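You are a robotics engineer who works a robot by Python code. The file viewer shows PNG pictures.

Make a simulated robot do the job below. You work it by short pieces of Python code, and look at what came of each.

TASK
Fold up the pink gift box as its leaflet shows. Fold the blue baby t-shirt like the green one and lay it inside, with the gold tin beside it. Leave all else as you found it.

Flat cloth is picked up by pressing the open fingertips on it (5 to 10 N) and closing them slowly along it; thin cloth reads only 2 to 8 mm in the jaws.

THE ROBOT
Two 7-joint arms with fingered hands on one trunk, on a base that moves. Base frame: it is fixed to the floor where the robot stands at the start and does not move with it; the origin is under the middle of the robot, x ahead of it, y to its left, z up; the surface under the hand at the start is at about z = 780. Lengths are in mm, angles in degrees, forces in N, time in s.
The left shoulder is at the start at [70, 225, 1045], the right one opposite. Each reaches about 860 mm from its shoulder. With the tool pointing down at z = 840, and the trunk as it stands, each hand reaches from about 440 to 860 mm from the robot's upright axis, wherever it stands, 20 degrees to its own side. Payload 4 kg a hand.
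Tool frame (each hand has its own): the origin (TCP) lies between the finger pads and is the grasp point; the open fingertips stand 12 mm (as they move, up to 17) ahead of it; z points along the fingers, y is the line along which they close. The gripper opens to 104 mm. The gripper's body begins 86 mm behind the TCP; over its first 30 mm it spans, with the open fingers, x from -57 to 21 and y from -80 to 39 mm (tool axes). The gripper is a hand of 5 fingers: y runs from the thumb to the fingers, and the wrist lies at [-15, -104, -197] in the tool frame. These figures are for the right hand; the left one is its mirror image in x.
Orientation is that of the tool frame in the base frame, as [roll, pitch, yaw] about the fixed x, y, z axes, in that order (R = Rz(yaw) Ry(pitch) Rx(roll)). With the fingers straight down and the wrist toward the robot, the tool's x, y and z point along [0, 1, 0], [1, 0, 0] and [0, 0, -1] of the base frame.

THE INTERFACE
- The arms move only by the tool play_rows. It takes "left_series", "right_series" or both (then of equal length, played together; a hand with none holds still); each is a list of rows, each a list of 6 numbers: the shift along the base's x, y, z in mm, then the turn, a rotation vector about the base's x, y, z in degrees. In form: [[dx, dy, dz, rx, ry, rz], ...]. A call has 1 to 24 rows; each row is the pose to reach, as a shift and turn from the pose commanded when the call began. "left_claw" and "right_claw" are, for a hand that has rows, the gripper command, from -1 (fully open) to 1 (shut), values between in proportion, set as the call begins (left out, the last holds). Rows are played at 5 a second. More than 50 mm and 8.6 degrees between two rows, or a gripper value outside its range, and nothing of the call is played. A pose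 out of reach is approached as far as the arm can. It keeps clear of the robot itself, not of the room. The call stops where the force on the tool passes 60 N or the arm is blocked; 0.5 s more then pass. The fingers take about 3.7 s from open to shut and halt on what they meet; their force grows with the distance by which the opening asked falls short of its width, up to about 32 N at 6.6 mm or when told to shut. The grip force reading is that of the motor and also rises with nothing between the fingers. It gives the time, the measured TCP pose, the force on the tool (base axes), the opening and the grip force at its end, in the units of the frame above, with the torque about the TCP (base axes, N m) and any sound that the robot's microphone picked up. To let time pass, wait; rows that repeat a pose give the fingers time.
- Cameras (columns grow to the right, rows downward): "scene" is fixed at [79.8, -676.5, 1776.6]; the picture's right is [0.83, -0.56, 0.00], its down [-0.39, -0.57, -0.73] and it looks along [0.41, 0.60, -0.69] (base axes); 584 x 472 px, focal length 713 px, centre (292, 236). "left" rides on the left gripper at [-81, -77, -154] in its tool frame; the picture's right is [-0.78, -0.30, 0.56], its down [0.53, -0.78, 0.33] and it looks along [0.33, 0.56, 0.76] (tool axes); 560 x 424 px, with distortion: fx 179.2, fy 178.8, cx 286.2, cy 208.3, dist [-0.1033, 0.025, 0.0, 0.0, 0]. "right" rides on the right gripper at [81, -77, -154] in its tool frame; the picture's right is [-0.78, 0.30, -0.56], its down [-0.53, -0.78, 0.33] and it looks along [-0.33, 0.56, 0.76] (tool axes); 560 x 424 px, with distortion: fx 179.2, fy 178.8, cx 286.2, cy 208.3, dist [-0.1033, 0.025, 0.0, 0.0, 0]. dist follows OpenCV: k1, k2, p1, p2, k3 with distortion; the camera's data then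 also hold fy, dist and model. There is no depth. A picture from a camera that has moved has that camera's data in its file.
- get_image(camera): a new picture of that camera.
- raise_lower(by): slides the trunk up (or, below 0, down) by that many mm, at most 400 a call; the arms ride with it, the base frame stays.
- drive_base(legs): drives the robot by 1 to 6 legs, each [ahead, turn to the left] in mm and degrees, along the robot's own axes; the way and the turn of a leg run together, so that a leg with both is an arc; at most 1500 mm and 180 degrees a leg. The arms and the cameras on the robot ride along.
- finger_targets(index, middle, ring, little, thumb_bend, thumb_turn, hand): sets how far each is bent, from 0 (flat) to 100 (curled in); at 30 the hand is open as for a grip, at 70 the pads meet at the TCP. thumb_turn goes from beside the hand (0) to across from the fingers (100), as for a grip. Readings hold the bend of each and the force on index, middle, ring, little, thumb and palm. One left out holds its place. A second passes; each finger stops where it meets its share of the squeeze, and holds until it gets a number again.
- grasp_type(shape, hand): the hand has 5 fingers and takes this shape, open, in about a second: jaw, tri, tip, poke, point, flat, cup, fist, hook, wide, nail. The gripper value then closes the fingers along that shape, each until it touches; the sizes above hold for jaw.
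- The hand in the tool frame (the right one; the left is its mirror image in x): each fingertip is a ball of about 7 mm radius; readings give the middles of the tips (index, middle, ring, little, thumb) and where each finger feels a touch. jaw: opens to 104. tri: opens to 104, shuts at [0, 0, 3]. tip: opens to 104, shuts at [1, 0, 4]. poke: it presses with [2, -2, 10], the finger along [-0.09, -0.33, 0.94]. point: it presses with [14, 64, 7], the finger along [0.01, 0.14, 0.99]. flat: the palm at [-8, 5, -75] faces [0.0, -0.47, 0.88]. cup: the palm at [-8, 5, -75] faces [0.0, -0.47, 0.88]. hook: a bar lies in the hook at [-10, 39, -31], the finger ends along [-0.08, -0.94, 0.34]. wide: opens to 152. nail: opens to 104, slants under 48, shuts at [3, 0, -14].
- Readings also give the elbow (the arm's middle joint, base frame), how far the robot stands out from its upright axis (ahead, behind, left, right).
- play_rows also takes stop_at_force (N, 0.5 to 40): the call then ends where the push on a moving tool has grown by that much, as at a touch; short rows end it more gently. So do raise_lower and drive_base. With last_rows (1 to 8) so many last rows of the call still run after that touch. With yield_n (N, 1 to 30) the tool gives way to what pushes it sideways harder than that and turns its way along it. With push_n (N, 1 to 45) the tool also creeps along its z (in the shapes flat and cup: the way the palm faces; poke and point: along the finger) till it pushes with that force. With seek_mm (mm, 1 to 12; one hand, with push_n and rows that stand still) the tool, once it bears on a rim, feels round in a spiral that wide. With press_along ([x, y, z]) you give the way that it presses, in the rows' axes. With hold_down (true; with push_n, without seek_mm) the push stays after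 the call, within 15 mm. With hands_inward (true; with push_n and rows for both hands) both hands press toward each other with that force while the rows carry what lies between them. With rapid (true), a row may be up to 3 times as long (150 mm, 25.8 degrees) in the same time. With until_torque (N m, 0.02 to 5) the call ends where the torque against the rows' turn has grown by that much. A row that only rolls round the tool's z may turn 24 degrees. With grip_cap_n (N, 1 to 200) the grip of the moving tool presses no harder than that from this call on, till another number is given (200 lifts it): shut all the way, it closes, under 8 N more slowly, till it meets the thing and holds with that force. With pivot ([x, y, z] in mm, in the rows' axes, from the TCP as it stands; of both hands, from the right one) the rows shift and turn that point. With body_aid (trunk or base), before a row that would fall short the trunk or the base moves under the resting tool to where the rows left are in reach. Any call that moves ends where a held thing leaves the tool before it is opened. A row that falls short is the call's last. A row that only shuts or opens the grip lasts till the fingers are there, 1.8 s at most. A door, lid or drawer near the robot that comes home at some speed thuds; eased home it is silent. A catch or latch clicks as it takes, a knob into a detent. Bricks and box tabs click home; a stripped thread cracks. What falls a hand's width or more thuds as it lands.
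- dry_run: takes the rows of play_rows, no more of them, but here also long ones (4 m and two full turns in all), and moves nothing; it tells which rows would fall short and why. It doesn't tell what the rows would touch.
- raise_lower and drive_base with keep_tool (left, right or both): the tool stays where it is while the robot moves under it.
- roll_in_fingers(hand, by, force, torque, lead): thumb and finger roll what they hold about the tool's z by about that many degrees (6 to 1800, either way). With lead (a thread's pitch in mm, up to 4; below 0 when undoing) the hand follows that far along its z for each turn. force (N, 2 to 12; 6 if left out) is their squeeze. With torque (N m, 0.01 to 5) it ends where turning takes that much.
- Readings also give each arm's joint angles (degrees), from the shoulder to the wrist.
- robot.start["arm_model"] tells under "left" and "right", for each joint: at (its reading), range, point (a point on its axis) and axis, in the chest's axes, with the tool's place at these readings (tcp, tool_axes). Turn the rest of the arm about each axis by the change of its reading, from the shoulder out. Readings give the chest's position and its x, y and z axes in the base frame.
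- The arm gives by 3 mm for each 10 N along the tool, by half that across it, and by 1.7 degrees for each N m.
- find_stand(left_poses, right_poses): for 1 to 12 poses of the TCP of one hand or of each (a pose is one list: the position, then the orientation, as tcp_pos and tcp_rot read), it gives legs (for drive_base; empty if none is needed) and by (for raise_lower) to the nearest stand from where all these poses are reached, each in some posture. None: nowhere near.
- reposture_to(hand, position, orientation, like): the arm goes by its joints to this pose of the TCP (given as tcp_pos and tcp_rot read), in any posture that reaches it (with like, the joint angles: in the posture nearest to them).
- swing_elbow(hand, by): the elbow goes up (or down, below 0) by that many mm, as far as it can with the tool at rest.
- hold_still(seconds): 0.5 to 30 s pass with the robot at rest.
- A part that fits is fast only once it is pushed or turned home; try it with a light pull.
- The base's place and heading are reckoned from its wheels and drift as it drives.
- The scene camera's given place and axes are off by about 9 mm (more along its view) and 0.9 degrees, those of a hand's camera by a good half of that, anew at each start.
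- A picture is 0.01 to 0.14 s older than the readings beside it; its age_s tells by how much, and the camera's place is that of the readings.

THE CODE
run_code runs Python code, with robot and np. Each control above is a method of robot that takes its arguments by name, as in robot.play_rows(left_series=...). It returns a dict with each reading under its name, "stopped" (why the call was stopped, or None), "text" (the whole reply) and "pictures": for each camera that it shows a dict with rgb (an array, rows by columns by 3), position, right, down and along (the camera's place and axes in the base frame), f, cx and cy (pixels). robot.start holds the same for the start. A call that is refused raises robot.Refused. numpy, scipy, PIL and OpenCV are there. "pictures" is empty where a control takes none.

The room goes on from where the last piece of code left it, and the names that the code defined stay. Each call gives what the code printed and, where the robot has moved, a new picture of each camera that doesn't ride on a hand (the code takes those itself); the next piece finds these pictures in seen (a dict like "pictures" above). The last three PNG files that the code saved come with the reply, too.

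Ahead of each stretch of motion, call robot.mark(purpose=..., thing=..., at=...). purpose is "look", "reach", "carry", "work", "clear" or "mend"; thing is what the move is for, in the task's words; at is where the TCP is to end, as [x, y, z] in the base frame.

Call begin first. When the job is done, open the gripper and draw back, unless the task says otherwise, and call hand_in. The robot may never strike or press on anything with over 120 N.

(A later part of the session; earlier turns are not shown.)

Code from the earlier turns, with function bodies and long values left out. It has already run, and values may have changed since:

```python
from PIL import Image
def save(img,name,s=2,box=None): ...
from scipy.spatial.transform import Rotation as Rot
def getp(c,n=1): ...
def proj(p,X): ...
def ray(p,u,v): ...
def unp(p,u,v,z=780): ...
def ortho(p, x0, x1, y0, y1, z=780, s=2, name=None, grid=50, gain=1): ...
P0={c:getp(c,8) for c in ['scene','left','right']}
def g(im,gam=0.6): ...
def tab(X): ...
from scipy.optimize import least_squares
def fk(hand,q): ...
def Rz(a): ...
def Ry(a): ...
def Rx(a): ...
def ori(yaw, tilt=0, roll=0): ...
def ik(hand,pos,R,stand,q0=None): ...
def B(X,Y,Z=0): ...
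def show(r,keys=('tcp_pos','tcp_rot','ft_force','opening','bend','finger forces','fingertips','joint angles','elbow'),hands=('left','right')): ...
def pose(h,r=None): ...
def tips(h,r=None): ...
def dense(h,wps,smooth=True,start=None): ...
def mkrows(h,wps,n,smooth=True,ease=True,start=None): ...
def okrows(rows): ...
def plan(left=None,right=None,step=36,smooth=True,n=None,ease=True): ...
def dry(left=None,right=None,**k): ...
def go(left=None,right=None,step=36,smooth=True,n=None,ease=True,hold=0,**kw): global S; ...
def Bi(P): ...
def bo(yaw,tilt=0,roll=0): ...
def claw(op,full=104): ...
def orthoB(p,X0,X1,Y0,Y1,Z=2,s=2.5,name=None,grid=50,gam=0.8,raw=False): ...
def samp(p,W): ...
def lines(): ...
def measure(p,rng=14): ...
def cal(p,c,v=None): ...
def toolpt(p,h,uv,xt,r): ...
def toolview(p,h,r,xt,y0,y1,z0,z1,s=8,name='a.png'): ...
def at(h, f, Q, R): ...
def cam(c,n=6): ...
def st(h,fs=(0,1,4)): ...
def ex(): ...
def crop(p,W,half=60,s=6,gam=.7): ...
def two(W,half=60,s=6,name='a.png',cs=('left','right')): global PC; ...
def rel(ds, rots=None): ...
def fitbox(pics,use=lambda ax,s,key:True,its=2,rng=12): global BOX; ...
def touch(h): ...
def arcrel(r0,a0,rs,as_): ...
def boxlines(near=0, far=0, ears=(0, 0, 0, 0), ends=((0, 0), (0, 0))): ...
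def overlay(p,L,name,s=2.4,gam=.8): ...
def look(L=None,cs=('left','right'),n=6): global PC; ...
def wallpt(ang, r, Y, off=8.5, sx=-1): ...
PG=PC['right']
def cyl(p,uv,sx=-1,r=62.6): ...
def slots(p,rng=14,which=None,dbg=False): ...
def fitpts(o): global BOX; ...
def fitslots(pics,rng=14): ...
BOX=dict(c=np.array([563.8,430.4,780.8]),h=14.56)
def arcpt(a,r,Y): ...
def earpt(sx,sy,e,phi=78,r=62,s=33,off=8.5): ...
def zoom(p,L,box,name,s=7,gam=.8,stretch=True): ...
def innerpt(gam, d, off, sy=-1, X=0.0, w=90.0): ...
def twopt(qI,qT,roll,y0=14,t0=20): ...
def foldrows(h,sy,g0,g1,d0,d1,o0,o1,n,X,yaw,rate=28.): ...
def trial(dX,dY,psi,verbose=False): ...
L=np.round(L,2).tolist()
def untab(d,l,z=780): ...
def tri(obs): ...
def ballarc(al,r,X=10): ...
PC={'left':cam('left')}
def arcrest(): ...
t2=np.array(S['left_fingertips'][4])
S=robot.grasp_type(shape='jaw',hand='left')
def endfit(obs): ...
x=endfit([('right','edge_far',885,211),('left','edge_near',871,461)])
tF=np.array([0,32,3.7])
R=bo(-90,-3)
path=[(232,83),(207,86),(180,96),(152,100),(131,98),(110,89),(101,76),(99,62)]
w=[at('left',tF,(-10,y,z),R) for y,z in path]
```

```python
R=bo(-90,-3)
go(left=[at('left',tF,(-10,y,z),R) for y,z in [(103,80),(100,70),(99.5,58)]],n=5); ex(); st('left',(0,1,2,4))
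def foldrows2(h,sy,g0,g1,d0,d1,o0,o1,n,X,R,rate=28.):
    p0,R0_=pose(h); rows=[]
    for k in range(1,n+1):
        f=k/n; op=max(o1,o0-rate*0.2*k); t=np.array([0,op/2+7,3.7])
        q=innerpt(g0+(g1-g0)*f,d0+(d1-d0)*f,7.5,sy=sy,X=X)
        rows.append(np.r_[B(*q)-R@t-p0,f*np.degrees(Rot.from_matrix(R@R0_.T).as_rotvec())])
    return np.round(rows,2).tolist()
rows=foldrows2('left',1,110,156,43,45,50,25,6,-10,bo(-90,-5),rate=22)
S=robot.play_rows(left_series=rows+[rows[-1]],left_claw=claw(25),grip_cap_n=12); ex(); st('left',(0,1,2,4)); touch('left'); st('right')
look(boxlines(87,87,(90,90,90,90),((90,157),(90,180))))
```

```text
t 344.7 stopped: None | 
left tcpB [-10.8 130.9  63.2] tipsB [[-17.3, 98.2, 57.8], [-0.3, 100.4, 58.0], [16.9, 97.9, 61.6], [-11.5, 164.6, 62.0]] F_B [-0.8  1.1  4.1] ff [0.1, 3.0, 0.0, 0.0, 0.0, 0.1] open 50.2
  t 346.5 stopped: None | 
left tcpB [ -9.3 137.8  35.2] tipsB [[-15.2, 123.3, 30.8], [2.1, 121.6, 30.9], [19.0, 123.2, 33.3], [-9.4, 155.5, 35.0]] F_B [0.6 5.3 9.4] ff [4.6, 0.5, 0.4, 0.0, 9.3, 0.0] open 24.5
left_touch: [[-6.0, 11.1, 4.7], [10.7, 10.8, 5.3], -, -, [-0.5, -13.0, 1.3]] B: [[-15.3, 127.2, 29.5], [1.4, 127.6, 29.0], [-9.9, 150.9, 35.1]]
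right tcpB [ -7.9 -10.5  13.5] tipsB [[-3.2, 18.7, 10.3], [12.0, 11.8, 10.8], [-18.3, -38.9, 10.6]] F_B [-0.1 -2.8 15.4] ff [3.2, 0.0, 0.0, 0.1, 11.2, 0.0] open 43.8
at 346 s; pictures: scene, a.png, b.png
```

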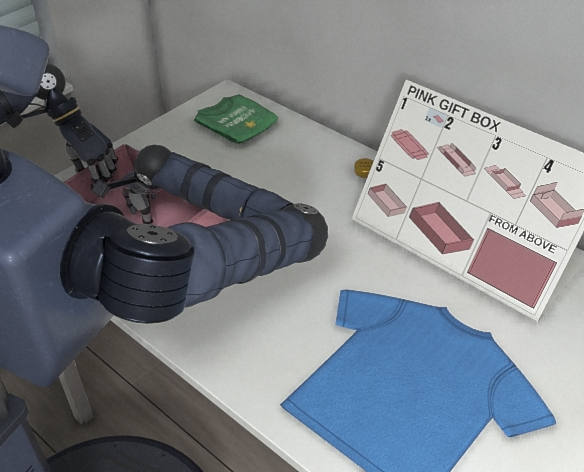

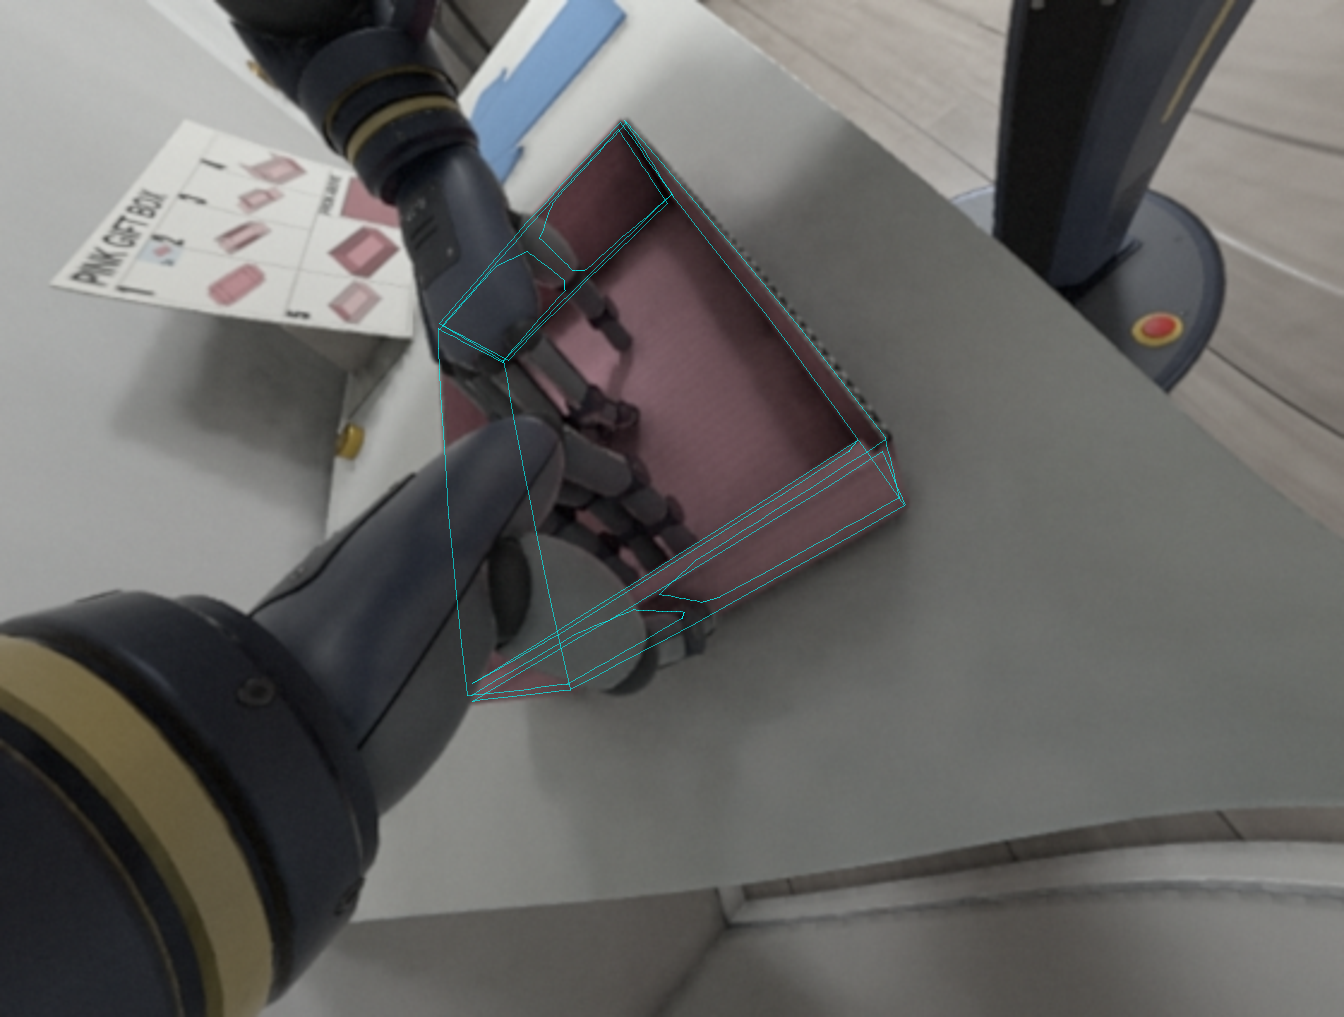

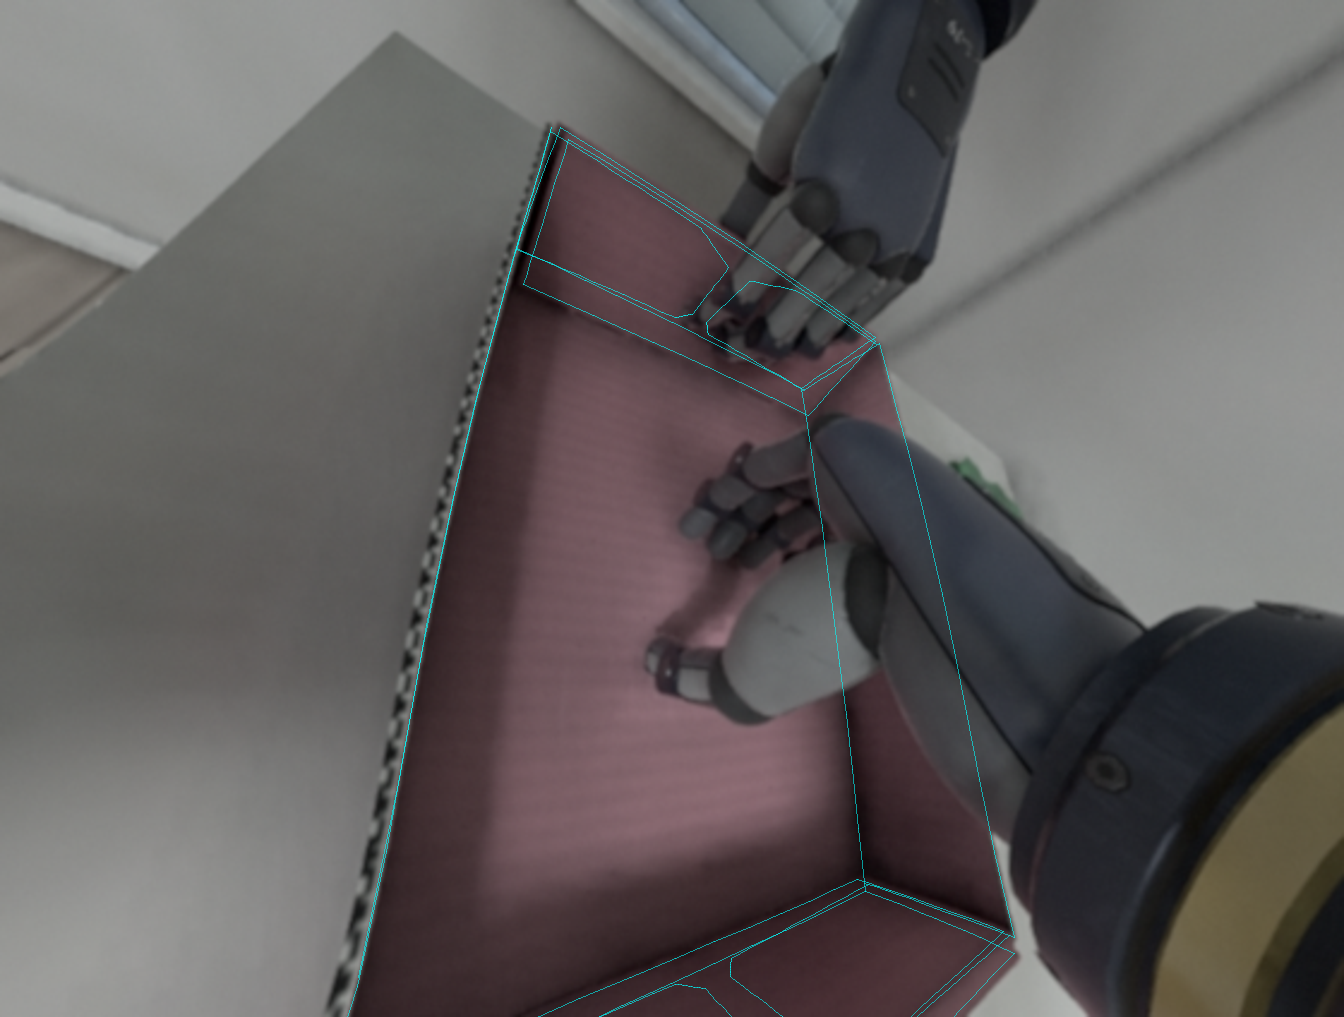

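```python
n=7
S=robot.play_rows(left_series=rel([(0,9*k/n,4.0*min(1,k/3)) for k in range(1,n+1)]+[(0,9,4.0)],[(-15*k/n,0,0) for k in range(1,n+1)]+[(-15,0,0)]),left_claw=1,grip_cap_n=20)
ex(); st('left',(0,1,2,4)); touch('left'); st('right')
PC={c:cam(c,6) for c in ('right',)}
zoom(PC['right'],[],(200,40,390,190),'a.png',s=6)
```

```text
t 348.3 stopped: None | 
left tcpB [ -9.  143.7  36.4] tipsB [[-14.9, 127.5, 36.2], [1.1, 128.2, 35.7], [18.8, 127.6, 37.9], [-9.1, 156.0, 33.0]] F_B [-1.1 -3.5  1.4] ff [8.1, 3.7, 4.2, 0.1, 15.8, 0.1] open 19.8
left_touch: [[-6.5, 11.1, 3.4], [11.0, 10.5, 3.4], [28.2, 11.6, 2.4], -, [0.3, -7.9, 1.4]] B: [[-15.6, 132.3, 35.0], [1.9, 132.7, 34.9], [19.1, 131.7, 36.0], [-8.7, 151.3, 33.7]]
right tcpB [ -7.8 -10.7  13.5] tipsB [[-3.1, 18.6, 10.3], [12.1, 11.7, 10.8], [-17.4, -36.8, 10.5]] F_B [-0.4 -2.5 15.1] ff [3.2, 0.1, 0.0, 0.0, 10.9, 0.0] open 43.5
at 348 s; pictures: scene, a.png
```

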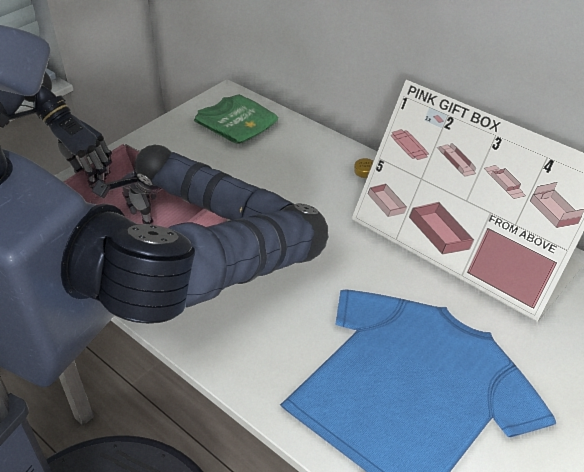

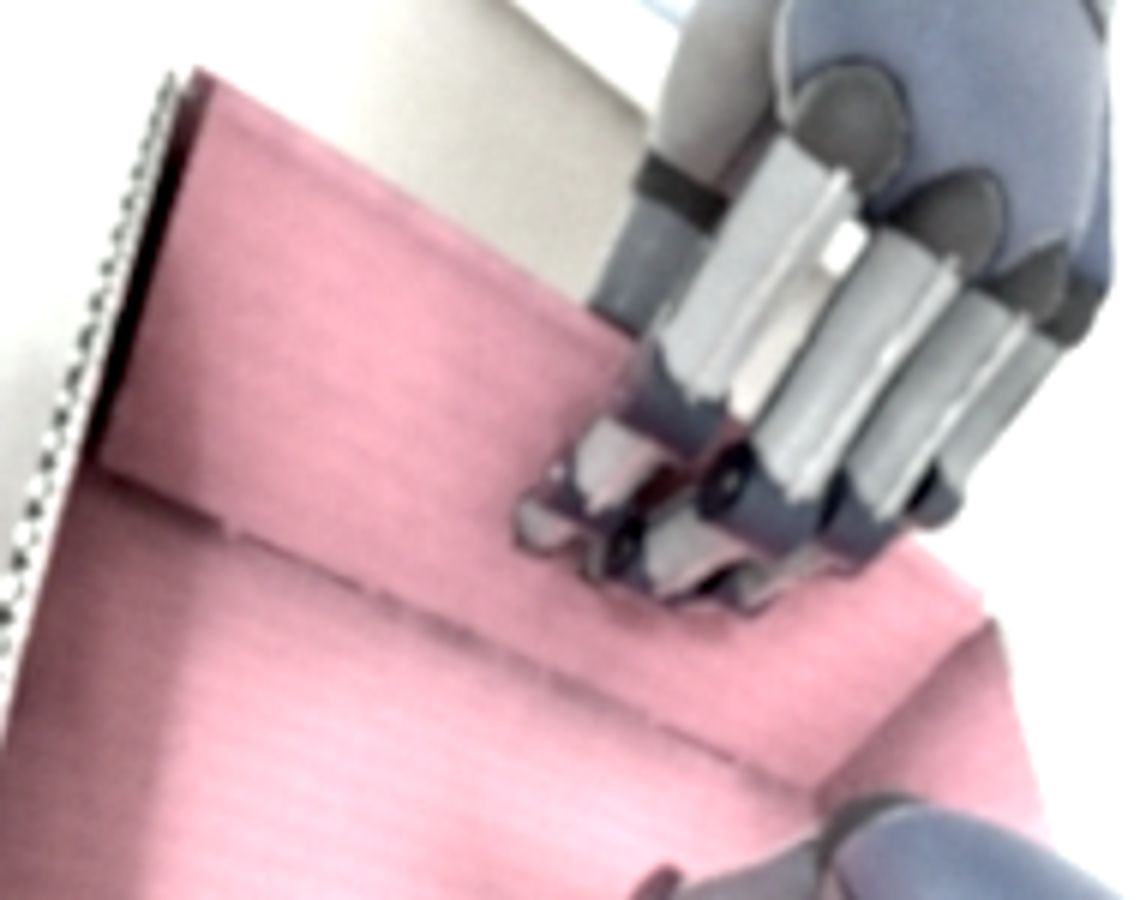

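```python
n=5
S=robot.play_rows(left_series=rel([(0,1.5*k/n,0.8*k/n) for k in range(1,n+1)]+[(0,1.5,.8)],[(-6*k/n,0,0) for k in range(1,n+1)]+[(-6,0,0)]),left_claw=1,grip_cap_n=30)
ex(); st('left',(0,1,2,4)); touch('left'); st('right')
PC={c:cam(c,6) for c in ('right',)}
zoom(PC['right'],[],(200,40,390,190),'a.png',s=6)
```

```text
t 350.0 stopped: None | 
left tcpB [ -9.4 145.1  36.8] tipsB [[-16.8, 129.1, 37.1], [0.9, 128.1, 36.9], [18.5, 130.0, 40.2], [-9.7, 155.7, 33.4]] F_B [-0.9 -4.   0.7] ff [14.1, 7.0, 5.6, 2.6, 29.2, 0.0] open 16.0
left_touch: [[-6.9, 11.1, 3.6], [10.9, 10.7, 4.0], [27.5, 11.2, 1.4], [42.9, 10.1, -12.9], [0.5, -7.4, 2.0]] B: [[-16.5, 133.5, 36.3], [1.4, 133.6, 35.8], [17.9, 133.7, 38.5], [33.3, 138.4, 52.1], [-8.8, 151.7, 32.9]]
right tcpB [ -7.8 -10.6  13.5] tipsB [[-3.2, 18.7, 10.3], [12.1, 11.8, 10.9], [-17.5, -36.7, 10.4]] F_B [-0.3 -2.2 15.3] ff [3.1, 0.0, 0.0, 0.0, 11.1, 0.0] open 43.5
at 350 s; pictures: scene, a.png
```

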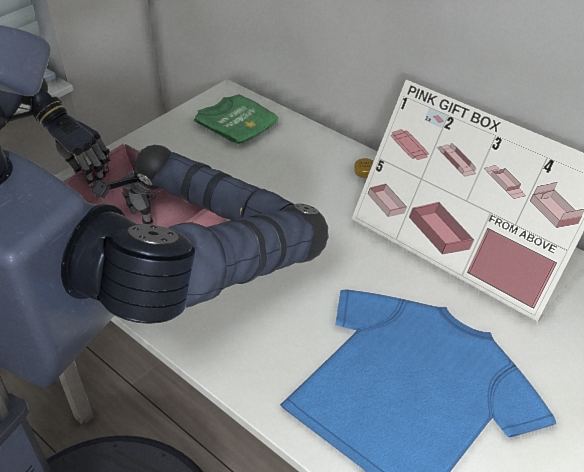

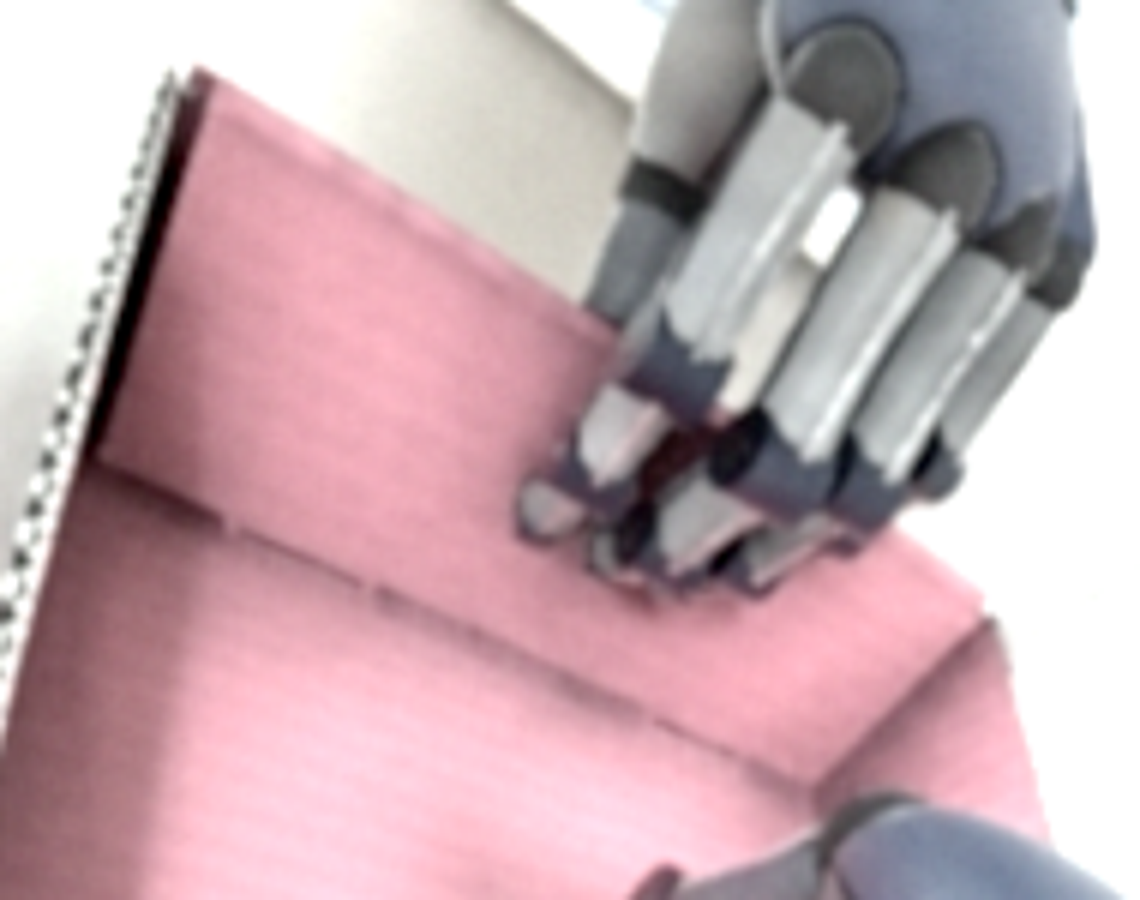

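```python
PC={c:cam(c,8) for c in ('left','right')}
print(np.array(S['left_wrist_torque'])@Rz(BOX['h']),S['left_fingertips'],S['left_mean force'],S['left_bend'])
L=boxlines(87,87,(90,90,90,90),((90,165),(90,180)))
zoom(PC['left'],[],(290,140,400,240),'a.png',s=10,stretch=False,gam=.6)
zoom(PC['left'],L,(290,140,400,240),'b.png',s=10,stretch=False,gam=.6)
zoom(PC['right'],L,(200,40,390,190),'c.png',s=6)
```

```text
Traceback (most recent call last):
  File "code110", line 2, in <module>
    print(np.array(S['left_wrist_torque'])@Rz(BOX['h']),S['left_fingertips'],S['left_mean force'],S['left_bend'])
                                                                             ~^^^^^^^^^^^^^^^^^^^
KeyError: 'left_mean force'
at 350 s; pictures: none, as the robot has not moved
```

```python
print(np.array(S['left_wrist_torque'])@Rz(BOX['h']),S['left_fingertips'],S['left_bend'])
L=boxlines(87,87,(90,90,90,90),((90,165),(90,180)))
zoom(PC['left'],[],(290,140,400,240),'a.png',s=10,stretch=False,gam=.6)
zoom(PC['left'],L,(290,140,400,240),'b.png',s=10,stretch=False,gam=.6)
zoom(PC['right'],L,(200,40,390,190),'c.png',s=6)
```

```text
[ 0.38524994 -0.32951856 -0.23      ] [[-7.2, 15.6, 4.0], [10.5, 16.3, 4.5], [28.1, 15.1, 0.8], [43.0, 14.7, -11.7], [-0.4, -11.1, 0.4]] [64.0, 64.0, 64.0, 66.0, 63.0, 100.0]
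at 350 s; pictures: a.png, b.png, c.png
```

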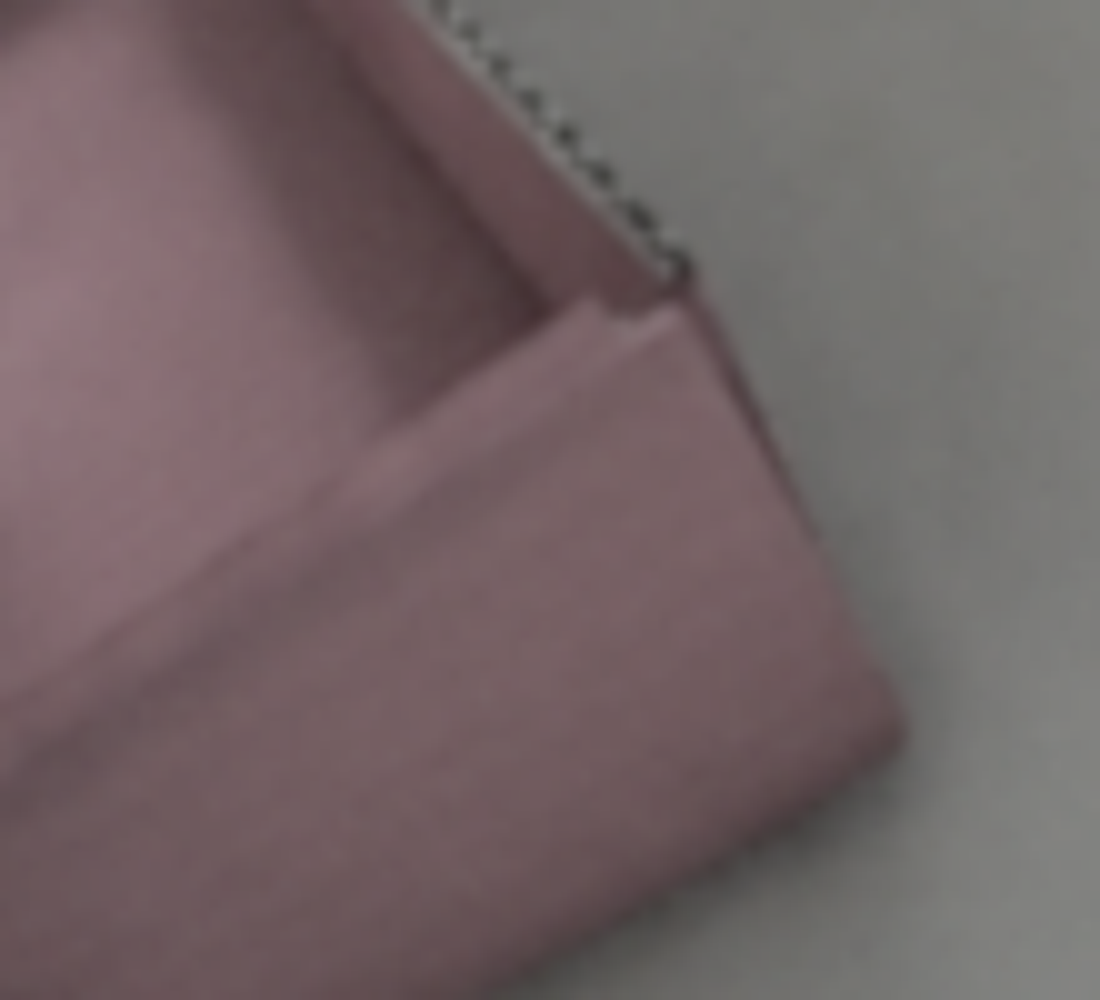

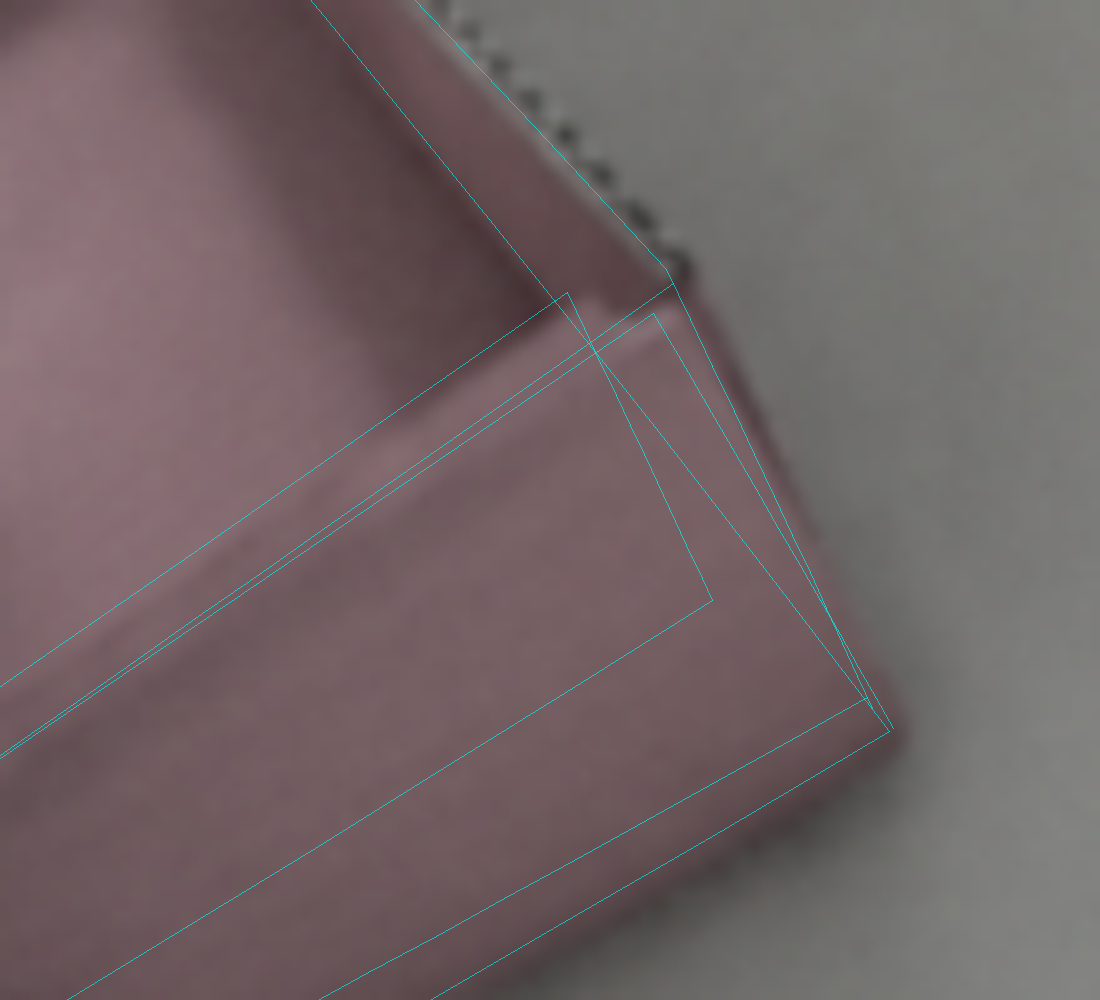

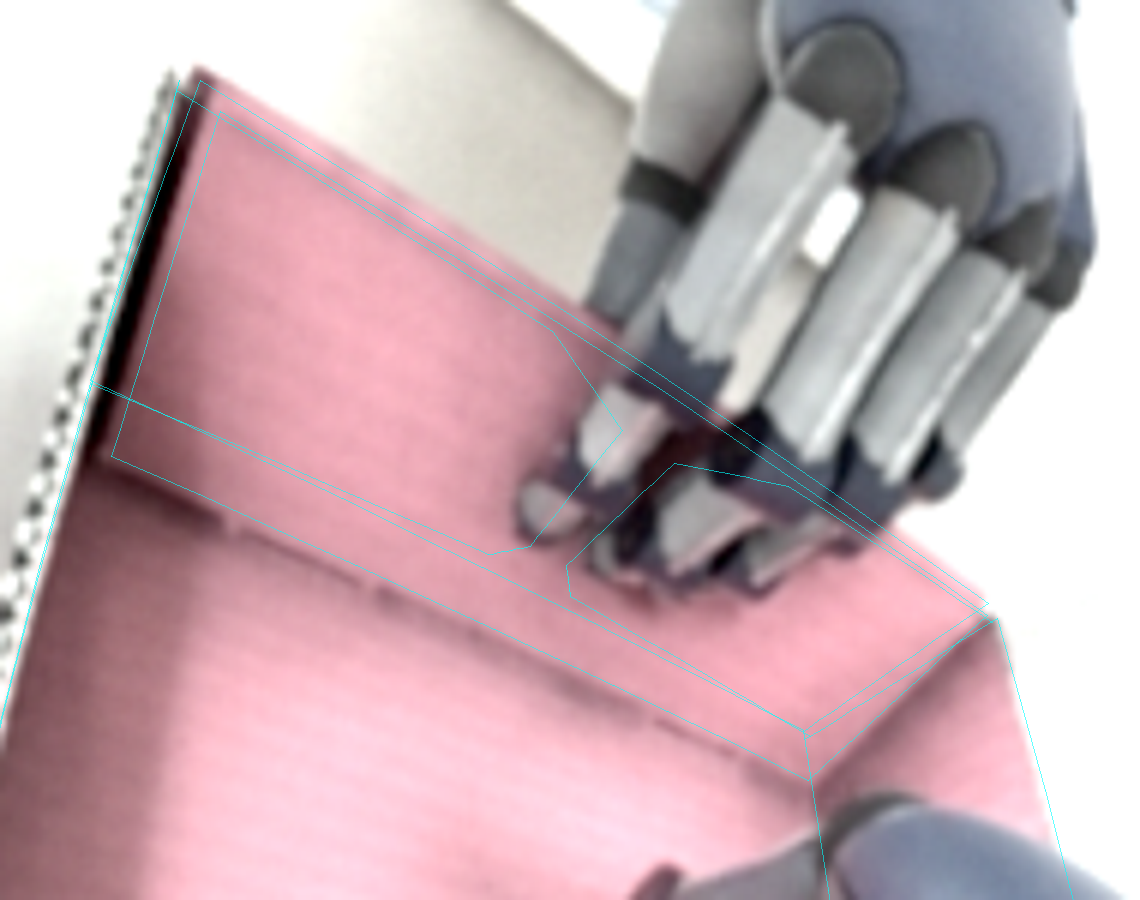

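```python
robot.mark(purpose='mend',thing='pink gift box: left inner wall',at=B(-10,146,22).tolist())
go(left=[(B(-9.5,142,31),bo(-90,9)),(B(-10,139,20.5),bo(-90,-3))],n=6,left_claw=claw(27),grip_cap_n=8); ex(); st('left',(0,1,2,4)); touch('left')
if S['stopped']:
    go(left=[(B(-10,139,20.5),bo(-90,-3))],n=4); ex(); st('left',(0,1,2,4))
robot.mark(purpose='work',thing='pink gift box: left inner wall',at=B(-10,146,22).tolist())
S=robot.play_rows(left_series=rel([(0,1,0),(0,2.5,0.3),(0,4,.6),(0,5,1),(0,6,1.5),(0,7,2),(0,7.5,2),(0,7.5,2),(0,7.5,2)],[(-a,0,0) for a in (0,1,3,6,9,12,14,15,15)]),left_claw=1,grip_cap_n=27)
ex(); st('left',(0,1,2,4)); touch('left'); st('right')
PC={c:cam(c,6) for c in ('right',)}
zoom(PC['right'],[],(200,40,390,190),'a.png',s=6)
```

```text
t 351.7 stopped: None | 
left tcpB [ -9.6 139.9  20.9] tipsB [[-15.7, 119.7, 15.8], [1.2, 119.2, 15.0], [17.1, 121.2, 19.3], [-9.7, 158.5, 19.6]] F_B [ 1.2 -0.4  1.5] ff [3.3, 1.2, 1.6, 0.0, 4.0, 0.0] open 27.8
left_touch: [[-5.3, 14.9, 6.1], [11.0, 15.2, 6.1], [26.8, 14.1, 2.5], -, [-0.3, -11.6, 1.3]] B: [[-14.8, 125.3, 14.1], [1.5, 125.0, 14.2], [17.3, 126.1, 17.9], [-9.9, 151.5, 20.1]]
  t 353.8 stopped: None | 
left tcpB [-10.4 148.8  19.4] tipsB [[-15.8, 137.7, 18.5], [0.8, 136.1, 19.1], [18.6, 136.2, 22.1], [-10.8, 156.6, 18.3]] F_B [-1.   2.6 -1.4] ff [9.7, 4.5, 2.1, 4.6, 22.9, 0.0] open 12.5
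left_touch: [[-4.9, 6.9, 2.1], [11.0, 7.4, 2.1], [27.9, 8.5, -1.3], [43.1, 10.3, -12.9], [-0.1, -1.7, 0.3]] B: [[-15.3, 141.6, 18.8], [0.6, 141.2, 18.8], [17.5, 140.9, 22.3], [32.8, 141.6, 34.0], [-10.5, 150.4, 18.8]]
right tcpB [ -7.7 -10.   13.5] tipsB [[-2.8, 17.4, 9.8], [12.2, 12.4, 10.8], [-17.6, -38.1, 10.4]] F_B [-0.4 -3.2 15.8] ff [3.5, 0.0, 0.1, 0.1, 11.5, 0.0] open 43.8
at 354 s; pictures: scene, a.png
```

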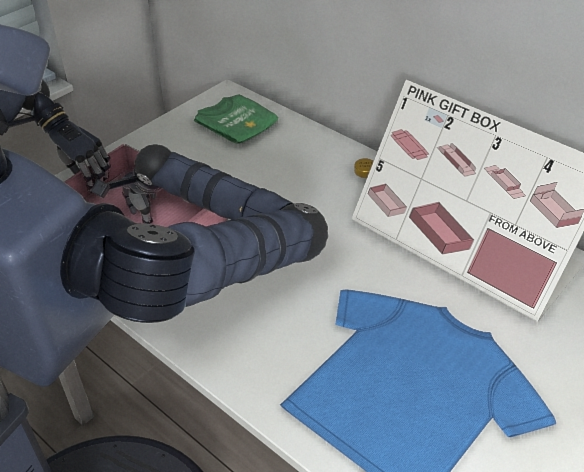

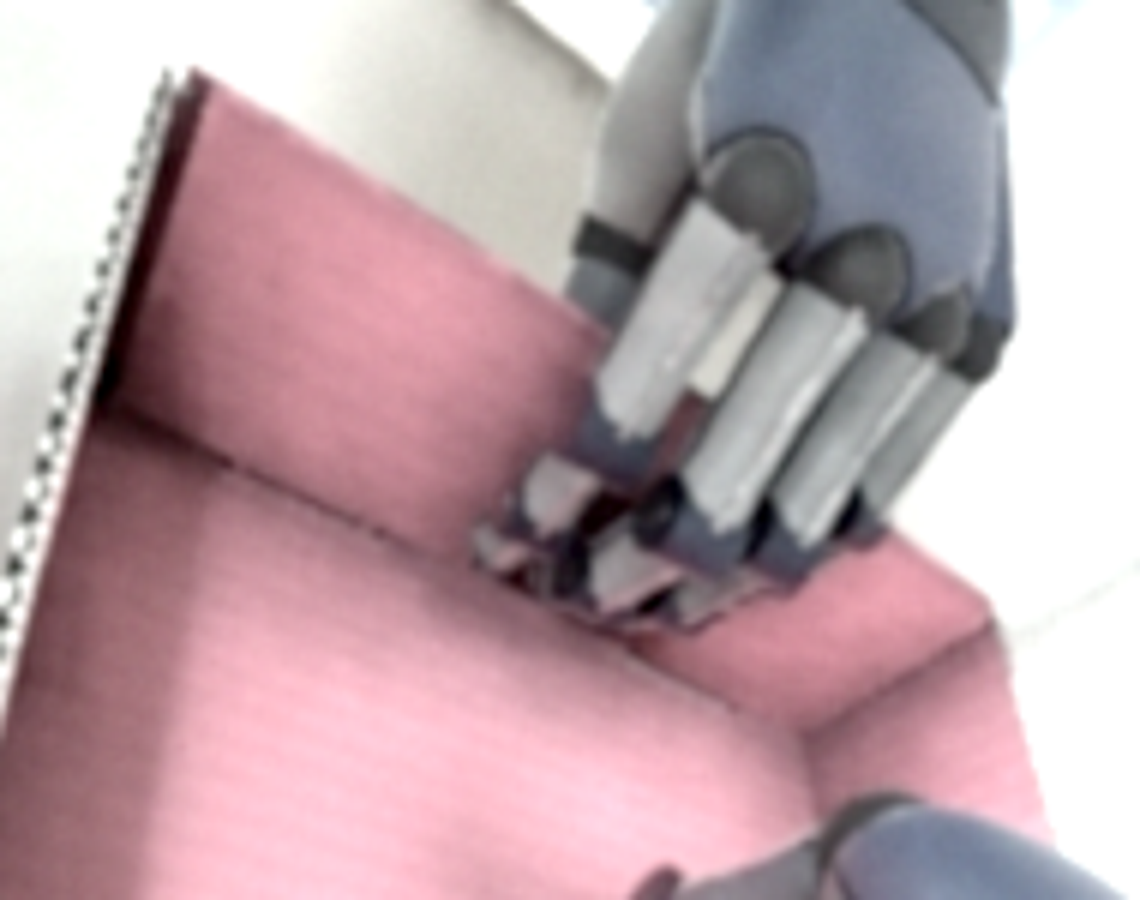

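```python
n=6
S=robot.play_rows(left_series=rel([(0,-2*k/n,-2.5*k/n) for k in range(1,n+1)],[(19*k/n,0,0) for k in range(1,n+1)]),left_claw=1,grip_cap_n=16)
ex(); st('left',(0,1,2,4))
if S['text'].count('click')<2:
    S=robot.play_rows(left_series=rel([(0,0,-.5),(0,0,-1),(0,0,-1.5),(0,0,-2),(0,0,-2)]),left_claw=1,grip_cap_n=6)
    ex(); st('left',(0,1,2,4))
touch('left'); st('right')
PC={c:cam(c,6) for c in ('right',)}
zoom(PC['right'],[],(200,40,390,190),'a.png',s=6)
```

```text
t 355.5 stopped: None | 
left tcpB [ -9.7 147.3  20.7] tipsB [[-15.1, 137.3, 14.6], [1.5, 135.4, 16.5], [18.5, 137.1, 17.6], [-10.9, 156.1, 20.4]] F_B [-0.1  4.7 -1.1] ff [4.8, 1.9, 1.7, 0.1, 11.1, 0.0] open 11.0
  t 356.8 stopped: None | 
left tcpB [ -9.6 146.4  20.2] tipsB [[-16.8, 136.0, 15.4], [1.1, 135.0, 15.1], [18.6, 136.1, 17.1], [-9.6, 156.6, 20.2]] F_B [-0.3  4.2  3. ] ff [1.7, 0.4, 1.0, 0.6, 5.3, 0.0] open 9.0
left_touch: [[-5.9, 4.3, 5.1], [10.6, 5.8, 4.8], [27.7, 4.8, 1.3], [42.7, 3.7, -11.4], [0.3, -4.3, 1.7]] B: [[-15.5, 142.7, 14.6], [1.1, 141.3, 14.8], [18.1, 142.0, 18.5], [33.0, 141.7, 31.4], [-9.3, 150.9, 19.0]]
right tcpB [ -7.9 -10.4  13.5] tipsB [[-2.8, 18.7, 9.8], [12.0, 11.9, 10.8], [-17.8, -38.5, 10.4]] F_B [-0.  -2.6 15.5] ff [3.3, 0.0, 0.1, 0.0, 11.4, 0.0] open 43.5
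at 357 s; pictures: scene, a.png
```

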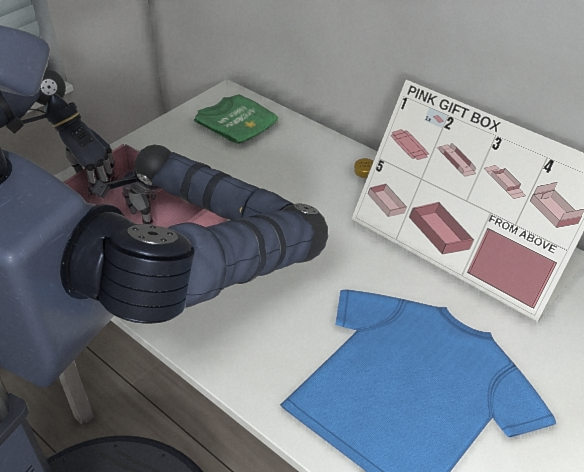

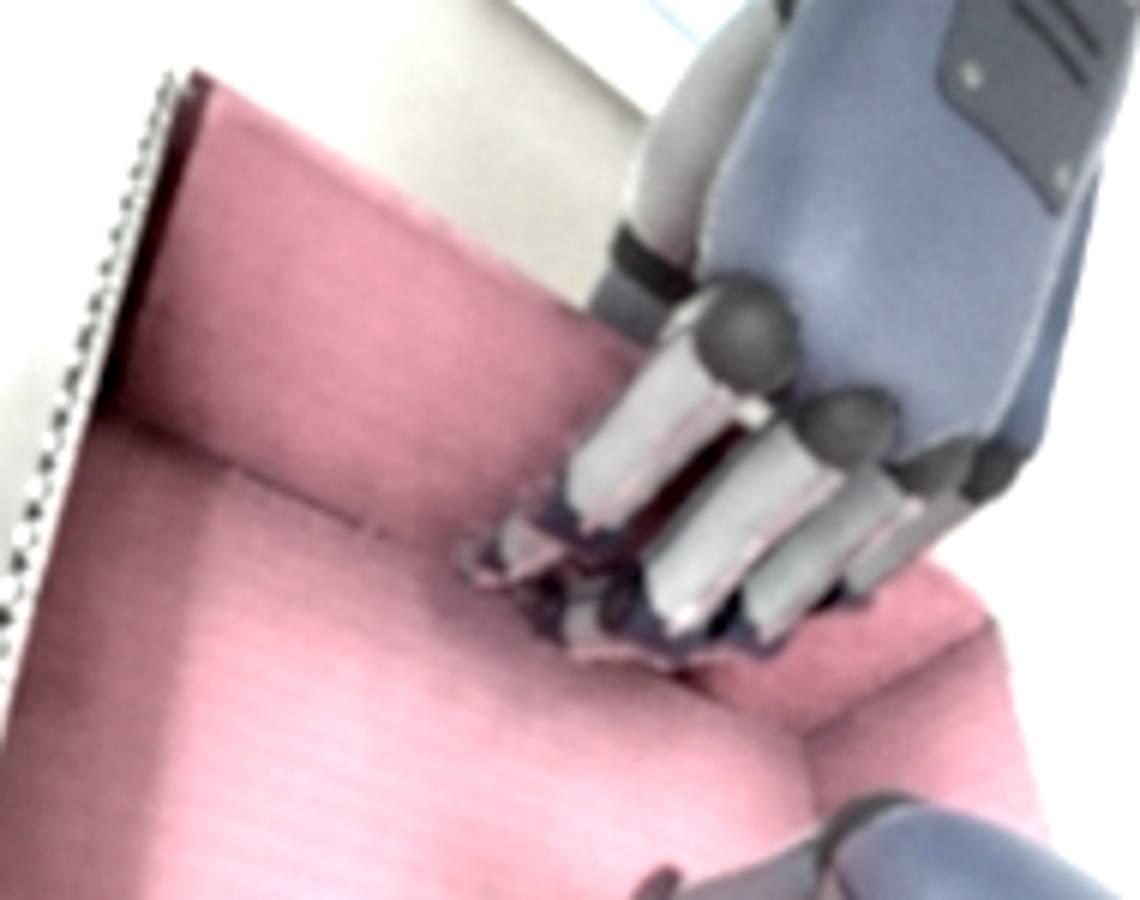

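```python
n=5
S=robot.play_rows(left_series=rel([(0,1.0*k/n,-3.0*k/n) for k in range(1,n+1)]+[(0,1,-3)],[(5*k/n,0,0) for k in range(1,n+1)]+[(5,0,0)]),left_claw=1,grip_cap_n=11)
ex(); st('left',(0,1,2,4)); touch('left'); st('right')
PC={c:cam(c,8) for c in ('right','left')}
zoom(PC['right'],[],(200,40,390,190),'a.png',s=6)
zoom(PC['left'],[],(290,130,400,230),'b.png',s=10,stretch=False,gam=.6)
```

```text
t 358.1 stopped: None | heard: click, click
left tcpB [ -9.6 146.4  19.5] tipsB [[-14.9, 137.4, 13.4], [1.3, 135.9, 13.6], [18.6, 136.4, 15.6], [-9.6, 156.5, 20.3]] F_B [-1.   3.3  7.6] ff [4.9, 2.5, 1.4, 0.1, 10.3, 0.0] open 9.0
left_touch: [[-5.9, 6.8, 3.4], [10.6, 6.0, 5.1], [28.0, 6.2, 1.6], -, [-0.8, -2.8, 0.8]] B: [[-15.5, 140.3, 14.8], [1.0, 141.6, 13.4], [18.4, 140.8, 16.9], [-10.5, 149.2, 19.3]]
right tcpB [ -8.1 -10.7  13.5] tipsB [[-3.0, 18.4, 9.8], [11.8, 11.7, 10.9], [-18.3, -37.6, 10.0]] F_B [ 0.1 -2.7 15.1] ff [3.2, 0.0, 0.0, 0.1, 11.1, 0.0] open 43.5
at 358 s; pictures: scene, a.png, b.png
```

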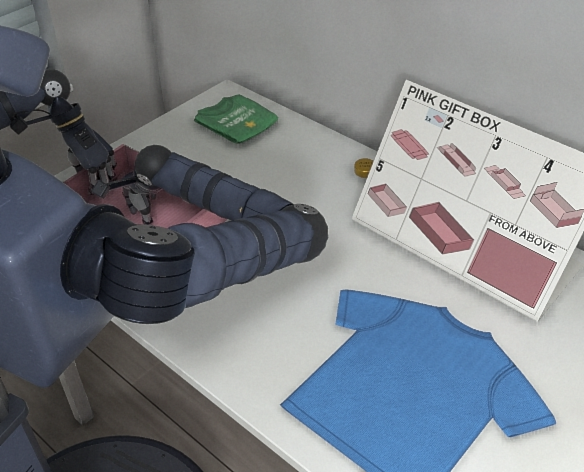

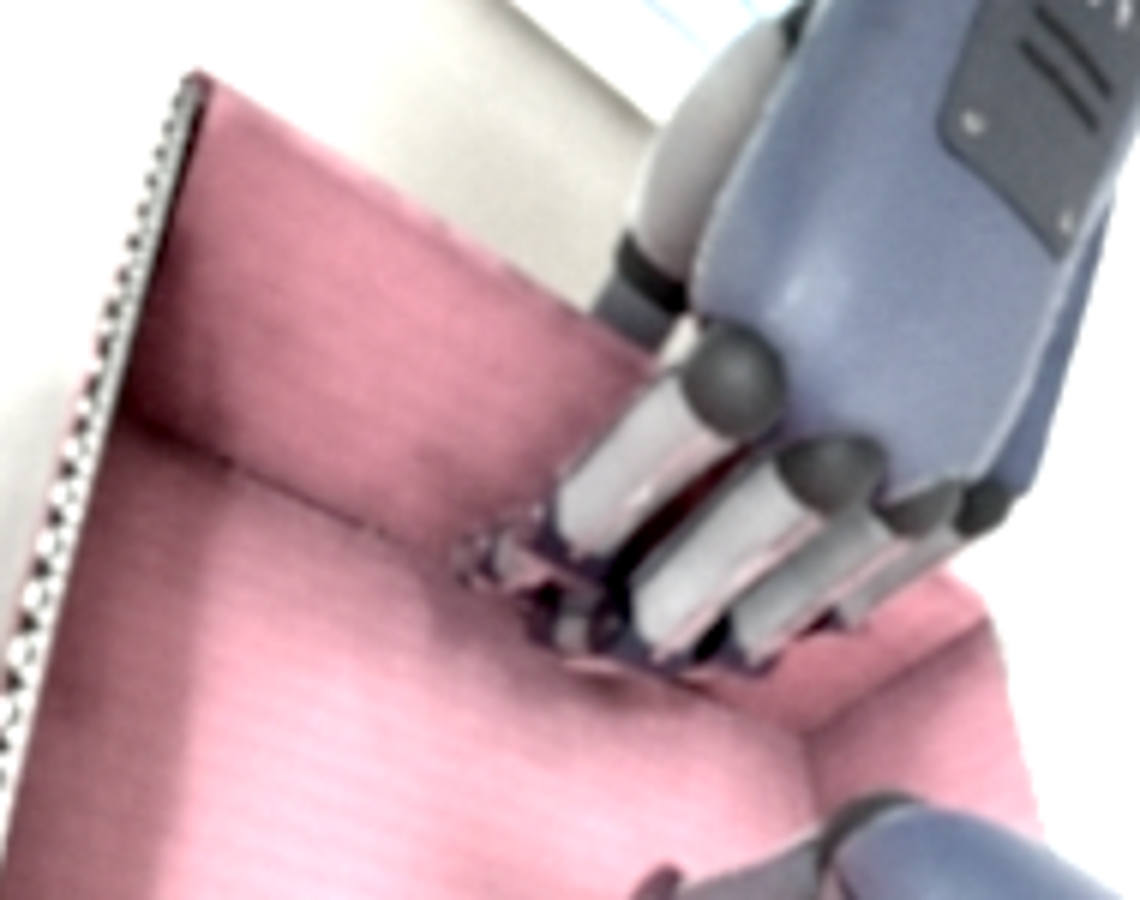

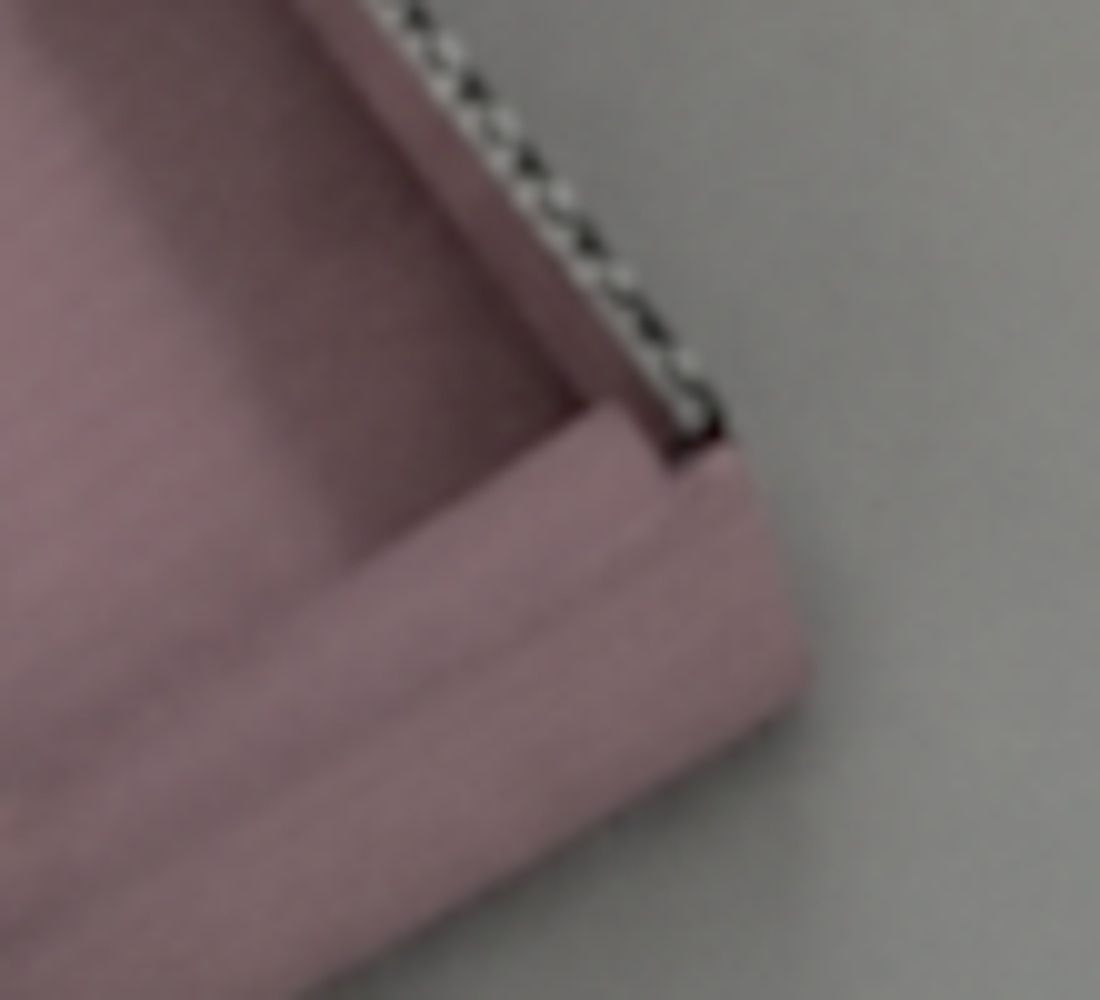

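```python
BOXP=dict(BOX)
Ps=cam('scene',10)
SH=dict(c=untab(386.5,-357,780),h=14.2)
BOX.update(SH)
orthoB(Ps,-80,480,-330,330,Z=1.5,s=2,name='a.png',grid=50)
BOX.update(dict(c=untab(930,420,780),h=14.2))
a=orthoB(Ps,-140,140,-140,140,Z=14,s=2.5,grid=20); b=orthoB(PG if 'rgb' in PG else PG['left'],-140,140,-140,140,Z=14,s=2.5,grid=20)
o=Image.new('RGB',(1400,700)); o.paste(a,(0,0)); o.paste(b,(700,0)); o.save('b.png')
BOX.update(dict(c=untab(648,276,780),h=14.2))
p0=P0['scene'] if 'scene' in P0 else P0
orthoB(p0,-260,260,-330,330,Z=1.5,s=1.6,name='c.png',grid=50)
BOX.update(BOXP); print(BOX,tab(BOX['c']))
```

```text
{'c': array([445.75810366, 426.39974951, 780.8       ]), 'h': np.float64(18.530314943449433)} [537. 304. 781.]
at 358 s; pictures: a.png, b.png, c.png
```

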